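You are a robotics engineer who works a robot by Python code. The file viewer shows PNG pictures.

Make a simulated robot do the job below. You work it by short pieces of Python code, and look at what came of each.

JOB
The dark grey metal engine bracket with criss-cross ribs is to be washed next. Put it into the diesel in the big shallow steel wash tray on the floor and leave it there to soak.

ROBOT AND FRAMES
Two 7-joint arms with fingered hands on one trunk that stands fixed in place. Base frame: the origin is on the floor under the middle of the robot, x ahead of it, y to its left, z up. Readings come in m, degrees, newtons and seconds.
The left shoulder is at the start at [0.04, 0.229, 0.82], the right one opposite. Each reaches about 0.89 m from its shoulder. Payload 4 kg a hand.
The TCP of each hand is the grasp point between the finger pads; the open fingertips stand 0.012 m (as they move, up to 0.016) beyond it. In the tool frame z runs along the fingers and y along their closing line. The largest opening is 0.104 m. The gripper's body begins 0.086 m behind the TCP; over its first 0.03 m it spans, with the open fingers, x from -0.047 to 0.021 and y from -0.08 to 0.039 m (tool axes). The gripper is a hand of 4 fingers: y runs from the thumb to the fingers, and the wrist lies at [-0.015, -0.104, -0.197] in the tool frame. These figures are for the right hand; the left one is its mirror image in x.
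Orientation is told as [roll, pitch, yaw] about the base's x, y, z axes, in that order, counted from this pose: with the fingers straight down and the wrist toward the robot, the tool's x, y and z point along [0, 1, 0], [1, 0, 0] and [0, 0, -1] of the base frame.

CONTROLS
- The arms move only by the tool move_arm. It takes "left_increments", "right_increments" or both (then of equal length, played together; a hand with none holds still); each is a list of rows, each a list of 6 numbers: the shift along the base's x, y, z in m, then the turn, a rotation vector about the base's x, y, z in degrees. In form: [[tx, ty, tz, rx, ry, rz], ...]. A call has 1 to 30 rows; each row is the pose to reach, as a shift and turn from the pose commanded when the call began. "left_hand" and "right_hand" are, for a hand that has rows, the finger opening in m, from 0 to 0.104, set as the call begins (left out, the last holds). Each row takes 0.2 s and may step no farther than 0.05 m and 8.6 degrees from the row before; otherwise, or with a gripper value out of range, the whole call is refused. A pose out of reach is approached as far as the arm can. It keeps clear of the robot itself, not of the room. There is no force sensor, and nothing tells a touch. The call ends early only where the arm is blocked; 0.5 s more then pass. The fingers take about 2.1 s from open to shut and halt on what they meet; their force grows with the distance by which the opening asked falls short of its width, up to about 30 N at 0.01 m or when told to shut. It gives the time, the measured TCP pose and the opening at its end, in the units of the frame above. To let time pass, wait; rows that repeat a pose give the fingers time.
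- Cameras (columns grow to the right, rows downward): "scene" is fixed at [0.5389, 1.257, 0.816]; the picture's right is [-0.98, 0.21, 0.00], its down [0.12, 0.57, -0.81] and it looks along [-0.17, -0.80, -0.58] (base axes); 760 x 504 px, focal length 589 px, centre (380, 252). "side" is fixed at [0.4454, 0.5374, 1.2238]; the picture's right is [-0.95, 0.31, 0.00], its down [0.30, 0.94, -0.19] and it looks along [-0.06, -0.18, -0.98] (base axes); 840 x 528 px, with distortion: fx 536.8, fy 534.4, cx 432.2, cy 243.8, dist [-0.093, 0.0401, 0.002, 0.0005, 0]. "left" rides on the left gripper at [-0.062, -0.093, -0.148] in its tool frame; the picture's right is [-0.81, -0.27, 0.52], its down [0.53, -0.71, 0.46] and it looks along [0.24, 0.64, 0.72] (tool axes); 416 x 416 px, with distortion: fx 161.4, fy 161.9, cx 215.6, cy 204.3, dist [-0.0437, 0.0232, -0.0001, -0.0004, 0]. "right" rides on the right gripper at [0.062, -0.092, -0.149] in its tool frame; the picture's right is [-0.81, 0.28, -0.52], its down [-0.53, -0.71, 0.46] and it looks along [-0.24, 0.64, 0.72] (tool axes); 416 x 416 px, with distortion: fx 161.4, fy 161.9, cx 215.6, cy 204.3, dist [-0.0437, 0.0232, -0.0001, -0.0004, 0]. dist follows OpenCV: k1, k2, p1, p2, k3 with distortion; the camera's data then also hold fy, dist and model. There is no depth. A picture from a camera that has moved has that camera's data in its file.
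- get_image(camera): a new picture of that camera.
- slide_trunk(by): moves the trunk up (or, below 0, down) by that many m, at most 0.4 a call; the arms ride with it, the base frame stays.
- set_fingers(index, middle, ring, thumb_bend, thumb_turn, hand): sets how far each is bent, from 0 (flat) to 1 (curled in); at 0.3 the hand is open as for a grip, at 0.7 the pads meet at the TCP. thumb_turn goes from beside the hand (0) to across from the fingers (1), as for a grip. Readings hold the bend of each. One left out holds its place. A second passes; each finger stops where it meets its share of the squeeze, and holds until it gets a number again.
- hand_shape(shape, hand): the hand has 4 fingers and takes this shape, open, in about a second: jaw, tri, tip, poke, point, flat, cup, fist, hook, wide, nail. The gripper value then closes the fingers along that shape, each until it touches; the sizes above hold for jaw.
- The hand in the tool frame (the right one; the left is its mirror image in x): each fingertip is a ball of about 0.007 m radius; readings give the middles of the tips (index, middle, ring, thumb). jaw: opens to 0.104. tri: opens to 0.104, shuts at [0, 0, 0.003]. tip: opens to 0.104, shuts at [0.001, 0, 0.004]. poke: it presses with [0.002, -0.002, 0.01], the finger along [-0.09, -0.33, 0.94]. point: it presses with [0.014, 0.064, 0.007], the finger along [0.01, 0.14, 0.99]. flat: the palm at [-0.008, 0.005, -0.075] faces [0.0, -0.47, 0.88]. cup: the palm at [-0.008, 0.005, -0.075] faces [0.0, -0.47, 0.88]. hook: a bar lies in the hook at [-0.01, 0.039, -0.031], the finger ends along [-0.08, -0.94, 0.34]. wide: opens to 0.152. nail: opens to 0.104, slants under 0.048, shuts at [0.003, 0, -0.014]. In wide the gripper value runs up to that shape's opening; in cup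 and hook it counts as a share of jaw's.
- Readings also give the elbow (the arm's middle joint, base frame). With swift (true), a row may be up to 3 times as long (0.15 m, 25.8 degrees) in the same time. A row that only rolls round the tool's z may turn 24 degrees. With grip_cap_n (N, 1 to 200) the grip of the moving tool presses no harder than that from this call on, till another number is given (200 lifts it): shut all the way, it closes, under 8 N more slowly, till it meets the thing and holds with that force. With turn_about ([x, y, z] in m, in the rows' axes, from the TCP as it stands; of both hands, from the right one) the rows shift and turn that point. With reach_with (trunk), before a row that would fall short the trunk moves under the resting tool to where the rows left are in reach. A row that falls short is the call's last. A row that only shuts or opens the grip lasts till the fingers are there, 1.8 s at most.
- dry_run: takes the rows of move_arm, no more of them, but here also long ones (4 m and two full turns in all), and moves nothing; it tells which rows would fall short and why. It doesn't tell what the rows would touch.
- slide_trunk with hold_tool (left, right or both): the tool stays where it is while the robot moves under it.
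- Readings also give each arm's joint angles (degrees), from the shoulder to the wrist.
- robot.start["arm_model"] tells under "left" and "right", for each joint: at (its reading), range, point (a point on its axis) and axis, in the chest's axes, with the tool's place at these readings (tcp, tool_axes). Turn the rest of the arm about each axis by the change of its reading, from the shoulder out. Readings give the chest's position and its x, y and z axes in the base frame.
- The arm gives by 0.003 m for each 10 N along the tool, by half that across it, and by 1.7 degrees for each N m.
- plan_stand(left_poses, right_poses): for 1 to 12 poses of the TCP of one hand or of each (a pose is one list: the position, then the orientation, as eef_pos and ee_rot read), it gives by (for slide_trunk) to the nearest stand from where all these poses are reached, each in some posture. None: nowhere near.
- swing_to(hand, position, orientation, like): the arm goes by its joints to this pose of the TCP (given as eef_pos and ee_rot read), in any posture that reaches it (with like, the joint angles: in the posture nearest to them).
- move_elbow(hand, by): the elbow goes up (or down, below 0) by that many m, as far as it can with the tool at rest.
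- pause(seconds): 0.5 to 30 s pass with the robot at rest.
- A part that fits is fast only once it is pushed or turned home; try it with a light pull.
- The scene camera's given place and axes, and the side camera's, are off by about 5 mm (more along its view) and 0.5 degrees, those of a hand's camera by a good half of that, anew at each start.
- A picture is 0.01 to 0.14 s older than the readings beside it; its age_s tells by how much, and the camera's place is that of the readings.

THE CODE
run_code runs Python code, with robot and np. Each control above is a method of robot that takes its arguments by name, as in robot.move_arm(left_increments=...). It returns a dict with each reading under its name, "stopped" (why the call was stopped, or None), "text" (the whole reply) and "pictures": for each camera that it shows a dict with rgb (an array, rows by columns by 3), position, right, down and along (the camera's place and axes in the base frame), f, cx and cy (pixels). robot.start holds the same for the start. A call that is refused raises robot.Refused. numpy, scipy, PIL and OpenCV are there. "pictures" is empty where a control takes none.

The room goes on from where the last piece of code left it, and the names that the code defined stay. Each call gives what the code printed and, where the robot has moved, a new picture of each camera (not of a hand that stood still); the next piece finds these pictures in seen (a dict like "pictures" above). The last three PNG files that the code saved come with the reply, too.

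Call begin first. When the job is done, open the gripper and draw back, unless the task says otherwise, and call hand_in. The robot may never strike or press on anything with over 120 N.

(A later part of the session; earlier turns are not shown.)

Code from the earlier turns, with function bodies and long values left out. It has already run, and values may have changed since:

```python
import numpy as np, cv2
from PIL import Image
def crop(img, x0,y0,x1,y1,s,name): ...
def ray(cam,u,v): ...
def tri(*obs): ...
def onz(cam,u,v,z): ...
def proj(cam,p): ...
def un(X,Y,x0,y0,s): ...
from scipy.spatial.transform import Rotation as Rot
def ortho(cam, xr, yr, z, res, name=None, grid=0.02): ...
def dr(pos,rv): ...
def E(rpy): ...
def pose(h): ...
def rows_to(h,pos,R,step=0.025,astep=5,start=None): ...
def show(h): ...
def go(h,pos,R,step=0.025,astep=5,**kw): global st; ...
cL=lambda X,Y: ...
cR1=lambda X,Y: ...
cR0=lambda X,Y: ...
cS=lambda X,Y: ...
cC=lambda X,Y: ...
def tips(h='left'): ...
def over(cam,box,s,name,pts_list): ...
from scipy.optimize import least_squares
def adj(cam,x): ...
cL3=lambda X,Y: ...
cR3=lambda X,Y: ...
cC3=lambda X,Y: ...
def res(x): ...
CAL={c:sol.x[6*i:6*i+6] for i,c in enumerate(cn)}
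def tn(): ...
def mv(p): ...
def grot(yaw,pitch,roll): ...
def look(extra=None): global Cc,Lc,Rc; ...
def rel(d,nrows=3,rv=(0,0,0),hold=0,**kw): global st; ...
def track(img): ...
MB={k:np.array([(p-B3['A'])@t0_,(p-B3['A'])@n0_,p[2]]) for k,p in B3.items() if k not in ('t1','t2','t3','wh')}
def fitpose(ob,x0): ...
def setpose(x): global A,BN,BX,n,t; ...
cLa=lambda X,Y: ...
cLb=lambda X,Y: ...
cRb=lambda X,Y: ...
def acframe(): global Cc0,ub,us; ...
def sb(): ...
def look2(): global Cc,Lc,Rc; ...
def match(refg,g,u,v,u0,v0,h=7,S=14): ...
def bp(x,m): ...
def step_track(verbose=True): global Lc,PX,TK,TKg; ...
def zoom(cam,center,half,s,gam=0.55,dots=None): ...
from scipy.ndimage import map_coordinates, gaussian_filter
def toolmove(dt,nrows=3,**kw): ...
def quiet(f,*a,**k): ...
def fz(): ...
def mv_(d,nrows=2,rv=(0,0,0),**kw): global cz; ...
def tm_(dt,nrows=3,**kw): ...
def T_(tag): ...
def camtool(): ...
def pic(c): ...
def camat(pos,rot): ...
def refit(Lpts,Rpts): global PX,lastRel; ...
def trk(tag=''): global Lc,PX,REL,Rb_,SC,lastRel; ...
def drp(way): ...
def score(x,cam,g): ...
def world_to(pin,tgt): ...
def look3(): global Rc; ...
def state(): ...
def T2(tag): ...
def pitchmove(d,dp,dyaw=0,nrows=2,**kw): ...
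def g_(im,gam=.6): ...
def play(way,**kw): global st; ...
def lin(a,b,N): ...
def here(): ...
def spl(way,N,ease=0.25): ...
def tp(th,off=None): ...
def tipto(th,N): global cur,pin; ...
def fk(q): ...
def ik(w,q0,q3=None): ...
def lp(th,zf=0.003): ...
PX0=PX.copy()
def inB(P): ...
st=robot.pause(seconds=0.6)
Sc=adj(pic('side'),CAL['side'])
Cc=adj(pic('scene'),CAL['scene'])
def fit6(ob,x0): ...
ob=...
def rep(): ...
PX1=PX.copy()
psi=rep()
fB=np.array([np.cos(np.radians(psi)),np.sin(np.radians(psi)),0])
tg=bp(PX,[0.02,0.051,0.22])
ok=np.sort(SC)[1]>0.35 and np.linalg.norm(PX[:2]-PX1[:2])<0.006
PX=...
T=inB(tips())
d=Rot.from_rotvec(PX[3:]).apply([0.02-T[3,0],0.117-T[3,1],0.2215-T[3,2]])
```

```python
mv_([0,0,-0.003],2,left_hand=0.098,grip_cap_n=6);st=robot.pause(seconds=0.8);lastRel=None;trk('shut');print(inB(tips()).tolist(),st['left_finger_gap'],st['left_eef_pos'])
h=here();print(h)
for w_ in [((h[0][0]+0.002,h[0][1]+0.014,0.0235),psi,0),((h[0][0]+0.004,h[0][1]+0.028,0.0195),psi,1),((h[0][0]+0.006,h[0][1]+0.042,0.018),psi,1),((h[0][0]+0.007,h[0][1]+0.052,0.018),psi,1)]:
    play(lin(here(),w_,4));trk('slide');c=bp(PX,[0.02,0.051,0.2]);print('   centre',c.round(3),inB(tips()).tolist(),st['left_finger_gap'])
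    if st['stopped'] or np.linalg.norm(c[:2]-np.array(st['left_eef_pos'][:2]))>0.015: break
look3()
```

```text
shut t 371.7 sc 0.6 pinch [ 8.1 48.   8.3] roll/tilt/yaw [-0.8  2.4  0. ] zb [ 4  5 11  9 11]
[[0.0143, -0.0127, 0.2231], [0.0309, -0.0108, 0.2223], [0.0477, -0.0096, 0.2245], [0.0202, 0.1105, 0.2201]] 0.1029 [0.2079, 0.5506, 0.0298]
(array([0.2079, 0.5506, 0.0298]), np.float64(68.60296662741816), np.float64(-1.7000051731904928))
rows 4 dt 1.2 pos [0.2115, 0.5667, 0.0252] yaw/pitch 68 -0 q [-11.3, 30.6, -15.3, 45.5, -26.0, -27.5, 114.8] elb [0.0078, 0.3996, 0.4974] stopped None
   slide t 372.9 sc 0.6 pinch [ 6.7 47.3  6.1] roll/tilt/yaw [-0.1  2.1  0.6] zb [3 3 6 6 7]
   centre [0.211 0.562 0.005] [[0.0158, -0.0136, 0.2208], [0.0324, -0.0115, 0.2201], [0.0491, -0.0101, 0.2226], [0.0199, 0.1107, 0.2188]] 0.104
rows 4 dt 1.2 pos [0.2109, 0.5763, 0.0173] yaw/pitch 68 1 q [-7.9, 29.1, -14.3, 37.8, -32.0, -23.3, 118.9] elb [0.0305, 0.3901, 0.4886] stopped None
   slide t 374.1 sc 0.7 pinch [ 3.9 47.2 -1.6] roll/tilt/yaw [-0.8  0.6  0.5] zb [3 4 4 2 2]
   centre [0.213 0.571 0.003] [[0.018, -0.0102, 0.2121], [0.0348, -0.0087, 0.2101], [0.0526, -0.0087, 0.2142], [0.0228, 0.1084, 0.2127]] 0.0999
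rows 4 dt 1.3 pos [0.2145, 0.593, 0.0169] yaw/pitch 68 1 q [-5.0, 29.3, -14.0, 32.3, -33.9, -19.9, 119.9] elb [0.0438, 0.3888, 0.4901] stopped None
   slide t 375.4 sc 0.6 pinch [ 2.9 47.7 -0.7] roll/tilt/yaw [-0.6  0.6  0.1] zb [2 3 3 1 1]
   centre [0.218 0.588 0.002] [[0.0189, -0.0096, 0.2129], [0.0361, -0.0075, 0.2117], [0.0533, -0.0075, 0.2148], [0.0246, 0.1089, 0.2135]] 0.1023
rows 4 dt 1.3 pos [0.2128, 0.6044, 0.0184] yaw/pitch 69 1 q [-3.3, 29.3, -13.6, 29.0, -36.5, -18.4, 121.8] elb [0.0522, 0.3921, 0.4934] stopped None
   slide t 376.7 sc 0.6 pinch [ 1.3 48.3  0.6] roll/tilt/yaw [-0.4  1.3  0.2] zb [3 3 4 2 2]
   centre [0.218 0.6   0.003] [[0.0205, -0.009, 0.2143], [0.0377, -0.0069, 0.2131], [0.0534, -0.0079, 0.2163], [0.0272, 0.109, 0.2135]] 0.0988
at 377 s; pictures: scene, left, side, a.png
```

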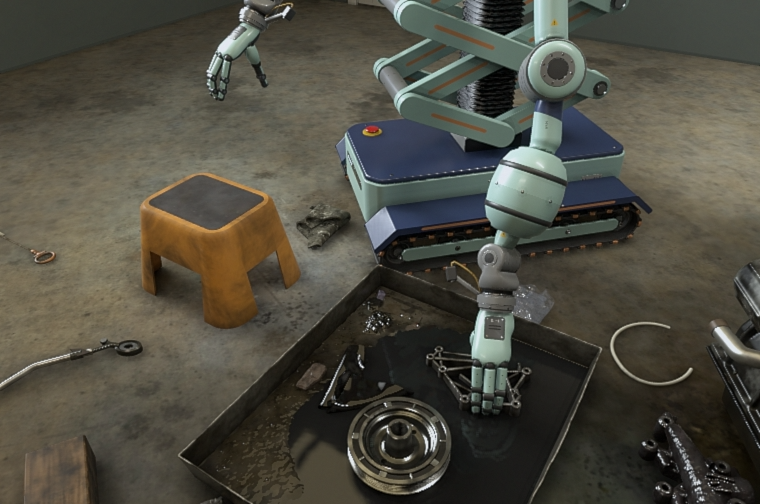

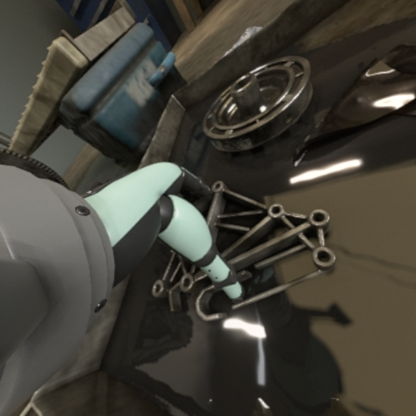

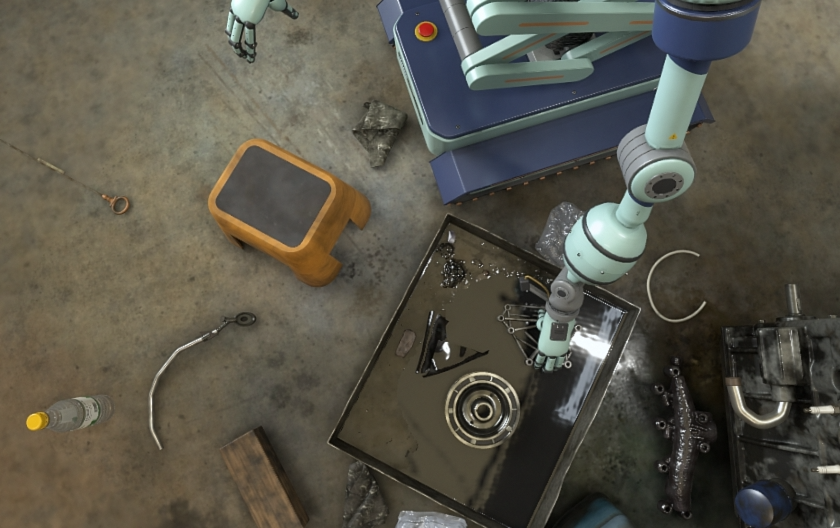

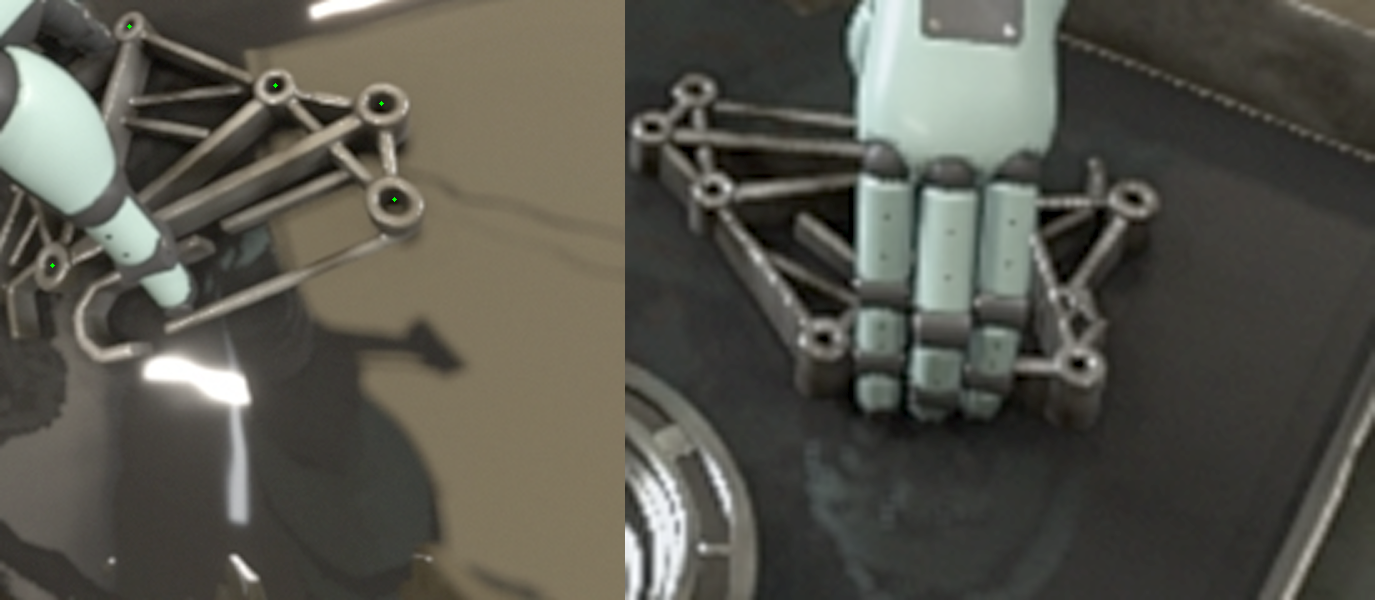

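```python
mv_([0,0,0],1,left_hand=0.107);st=robot.pause(seconds=0.6);lastRel=None;trk('loose');print(inB(tips()).tolist(),st['left_finger_gap'])
mv_([0,0,0.008],4);trk('up8');print(inB(tips()).tolist())
if bp(PX,[0.02,0.11,0.2])[2]<0.008:
    mv_([0,0,0.025],5);lastRel=None;trk('up33');print(inB(tips()).tolist())
rep();look3()
```

```text
loose t 378.6 sc 0.6 pinch [ 0.5 44.6 -0.2] roll/tilt/yaw [-0.3  1.6  0.5] zb [2 2 3 1 2]
[[0.0215, -0.0141, 0.2127], [0.0379, -0.0164, 0.2134], [0.0556, -0.0166, 0.2167], [0.0262, 0.108, 0.2133]] 0.1065
   up8 t 379.9 sc 0.6 pinch [ 1.1 50.9  7. ] roll/tilt/yaw [-0.1  1.4  0.2] zb [4 4 5 4 4]
[[0.0208, -0.0094, 0.221], [0.0384, -0.0065, 0.2189], [0.0549, -0.0067, 0.2236], [0.0271, 0.1075, 0.217]]
   up33 t 381.3 sc 0.7 pinch [ 1.4 49.3 32.6] roll/tilt/yaw [-0.3  1.6 -0.3] zb [3 4 4 3 3]
[[0.0206, -0.0101, 0.2467], [0.0377, -0.0101, 0.245], [0.0546, -0.0111, 0.2498], [0.0268, 0.1109, 0.2442]]
A [0.256 0.639 0.003]; B [0.178 0.669 0.004]; C [0.166 0.576 0.004]; D [0.13  0.601 0.004]; E [0.272 0.563 0.003]; F [0.286 0.531 0.003]; G [0.264 0.512 0.003]; 
centre [0.215 0.587 0.004] psi 69.4
at 381 s; pictures: scene, left, side, a.png
```

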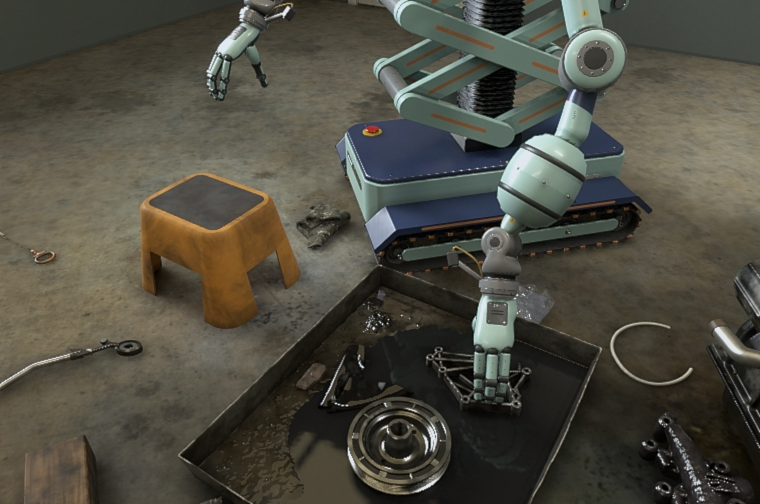

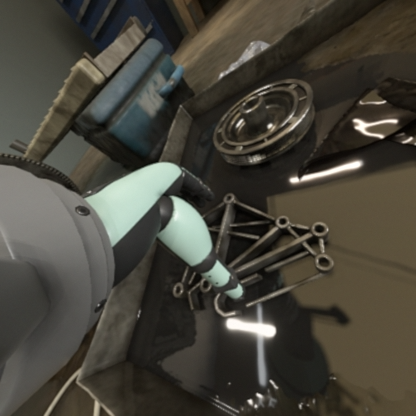

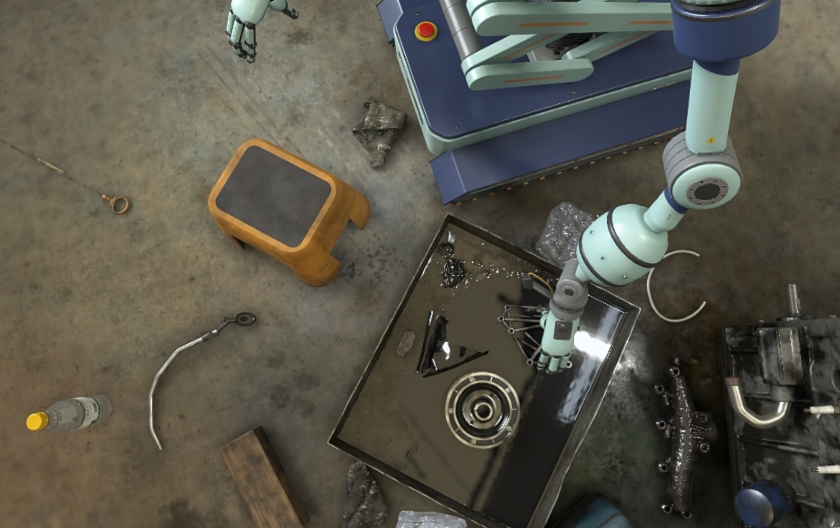

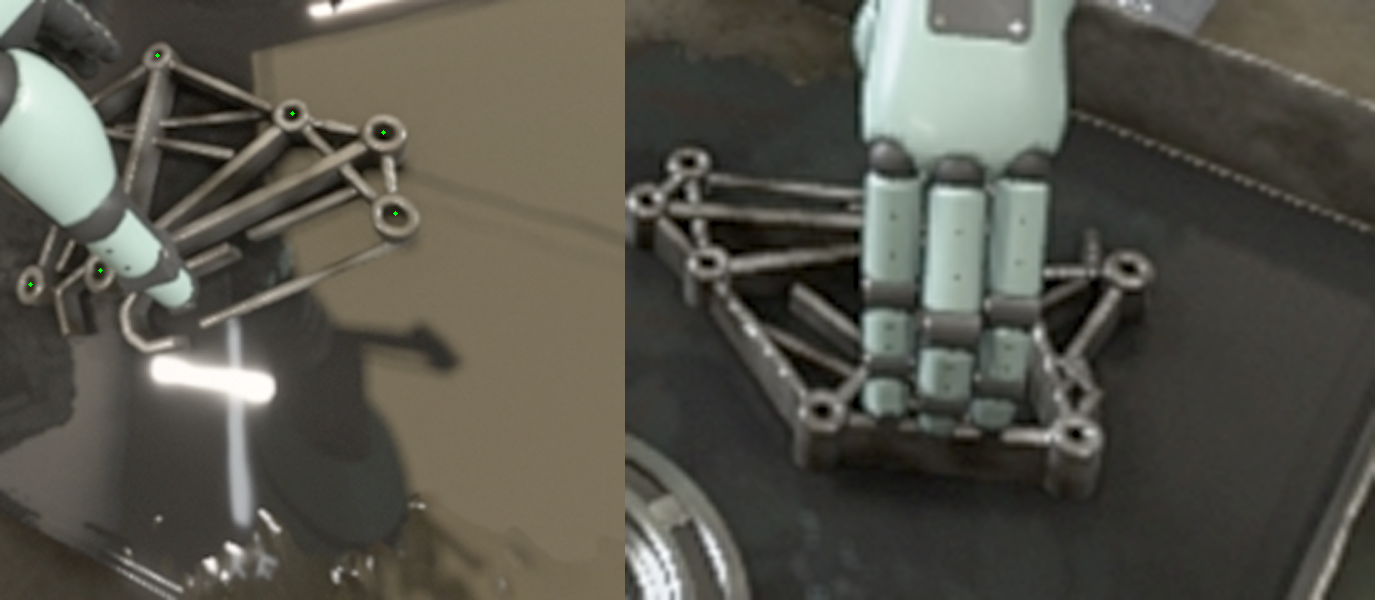

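```python
play(lin(here(),((0.22,0.58,0.14),66,3),5))
st=robot.pause(seconds=4)
st=robot.hand_shape(shape='jaw',hand='left')
play(spl([here(),((0.27,0.53,0.28),55,5),((0.38,0.40,0.40),30,5),((0.47,0.28,0.45),10,5)],20),left_hand=0.104,grip_cap_n=200)
st=robot.pause(seconds=3)
S1=robot.get_image(camera='side')['pictures']['side']['rgb'];C1=robot.get_image(camera='scene')['pictures']['scene']['rgb']
S0=robot.start['pictures']['side']['rgb'];C0=robot.start['pictures']['scene']['rgb']
def df(a,b): return np.clip(4*np.abs(gaussian_filter(a.astype(float),(1,1,0))-gaussian_filter(b.astype(float),(1,1,0))),0,255).astype(np.uint8)
Image.fromarray(np.vstack([np.hstack([S0,S1]),np.hstack([df(S0,S1),np.pad(df(C0,C1),((12,12),(40,40),(0,0)))])])).save('a.png')
crop(g_(C1),280,260,620,504,4,'b.png')
print(st['left_eef_pos'],st['left_finger_gap'],st['right_eef_pos'],st['right_finger_gap'])
```

```text
rows 5 dt 1.4 pos [0.2209, 0.5794, 0.1408] yaw/pitch 66 3 q [-30.3, 45.4, -11.2, 82.0, -13.4, -45.1, 111.2] elb [-0.062, 0.4671, 0.5697] stopped None
max step 0.034 4.1
rows 20 dt 4.5 pos [0.4701, 0.2792, 0.4494] yaw/pitch 10 5 q [13.6, 52.1, -29.8, 129.0, 17.7, -80.7, 57.7] elb [0.1195, 0.4918, 0.5867] stopped None
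[0.47, 0.2795, 0.4497] 0.0967 [0.5589, -0.0925, 0.3312] 0.1038
at 395 s; pictures: scene, left, side, a.png, b.png
```

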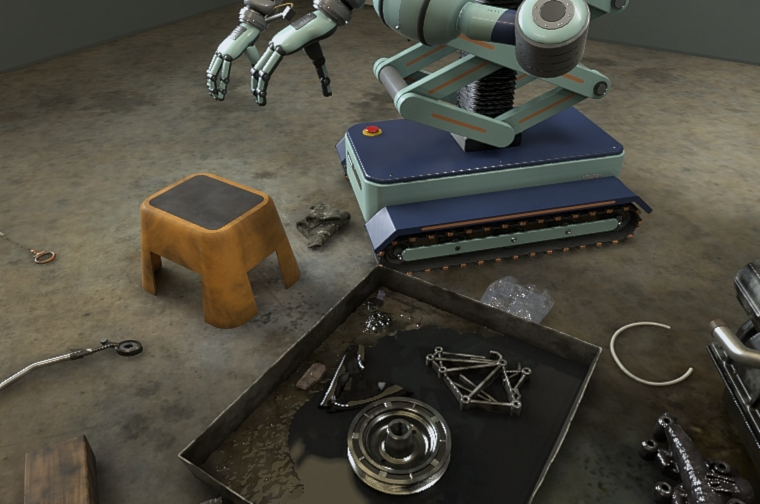

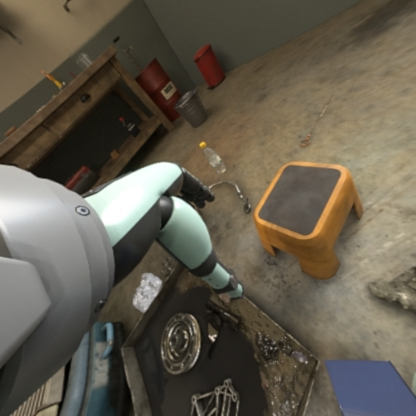

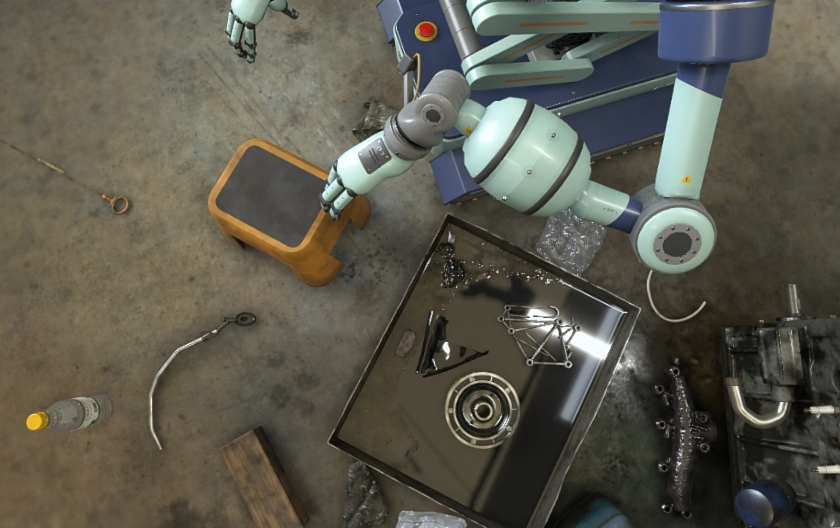

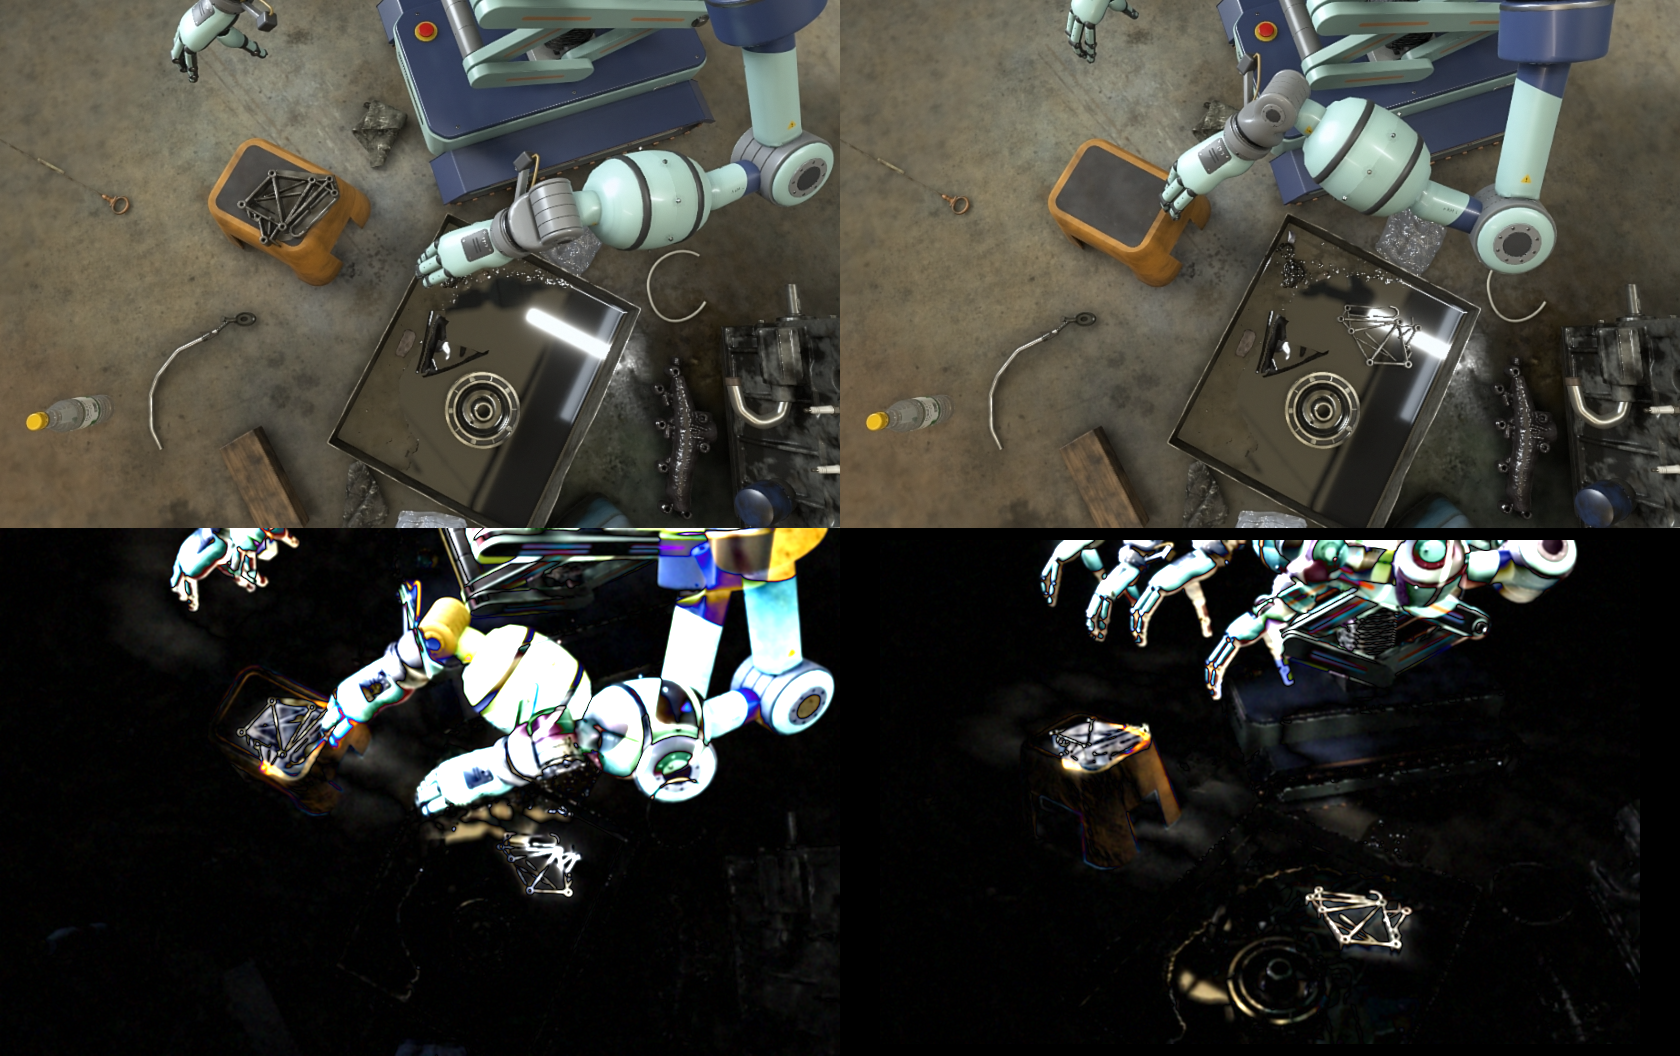

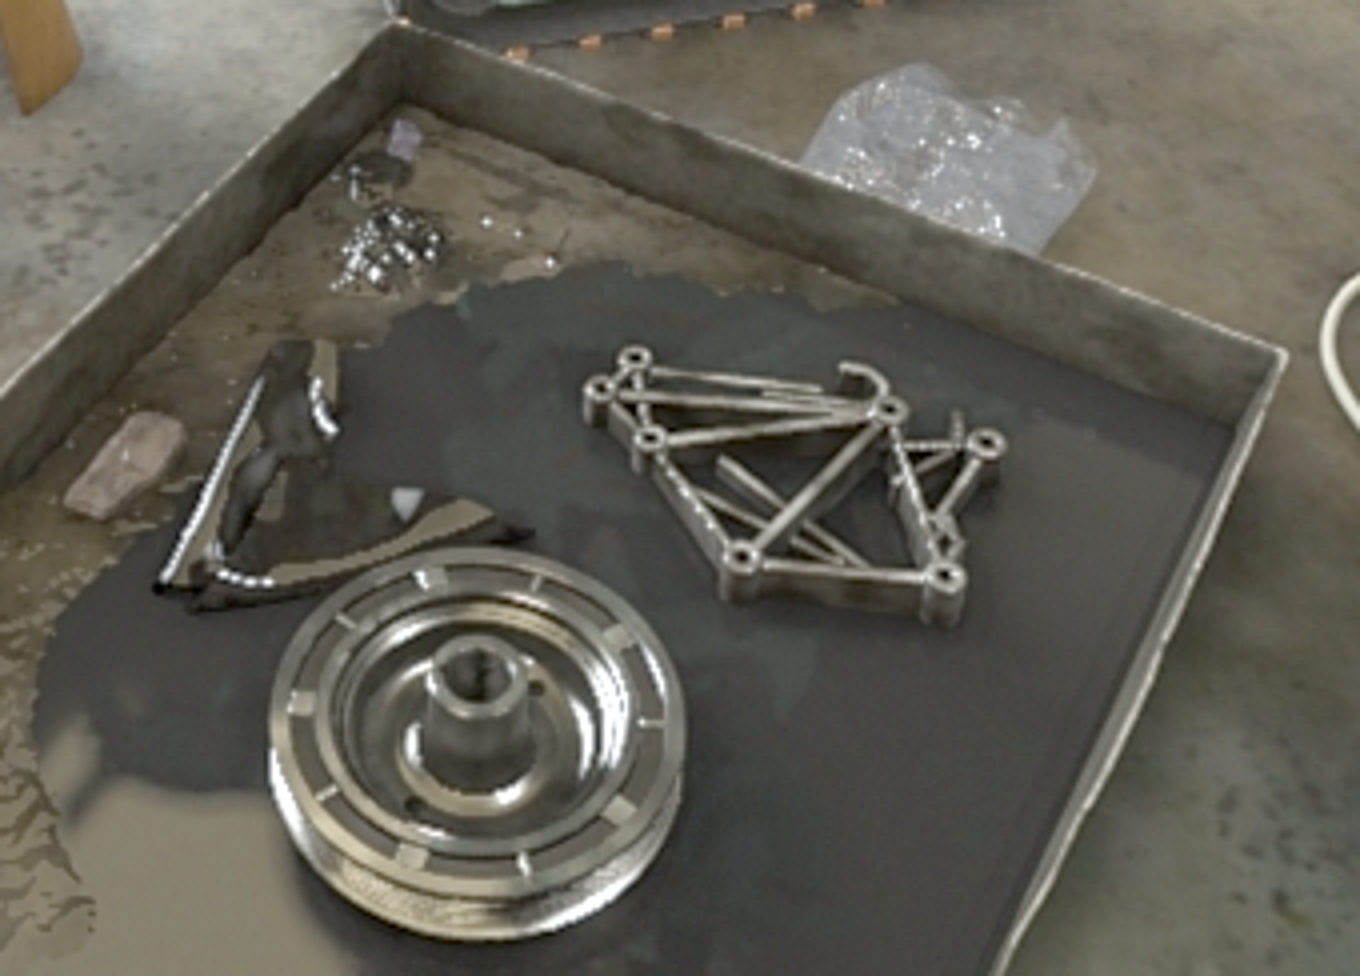

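Request:
hand_in()

```text
Handed in.
```

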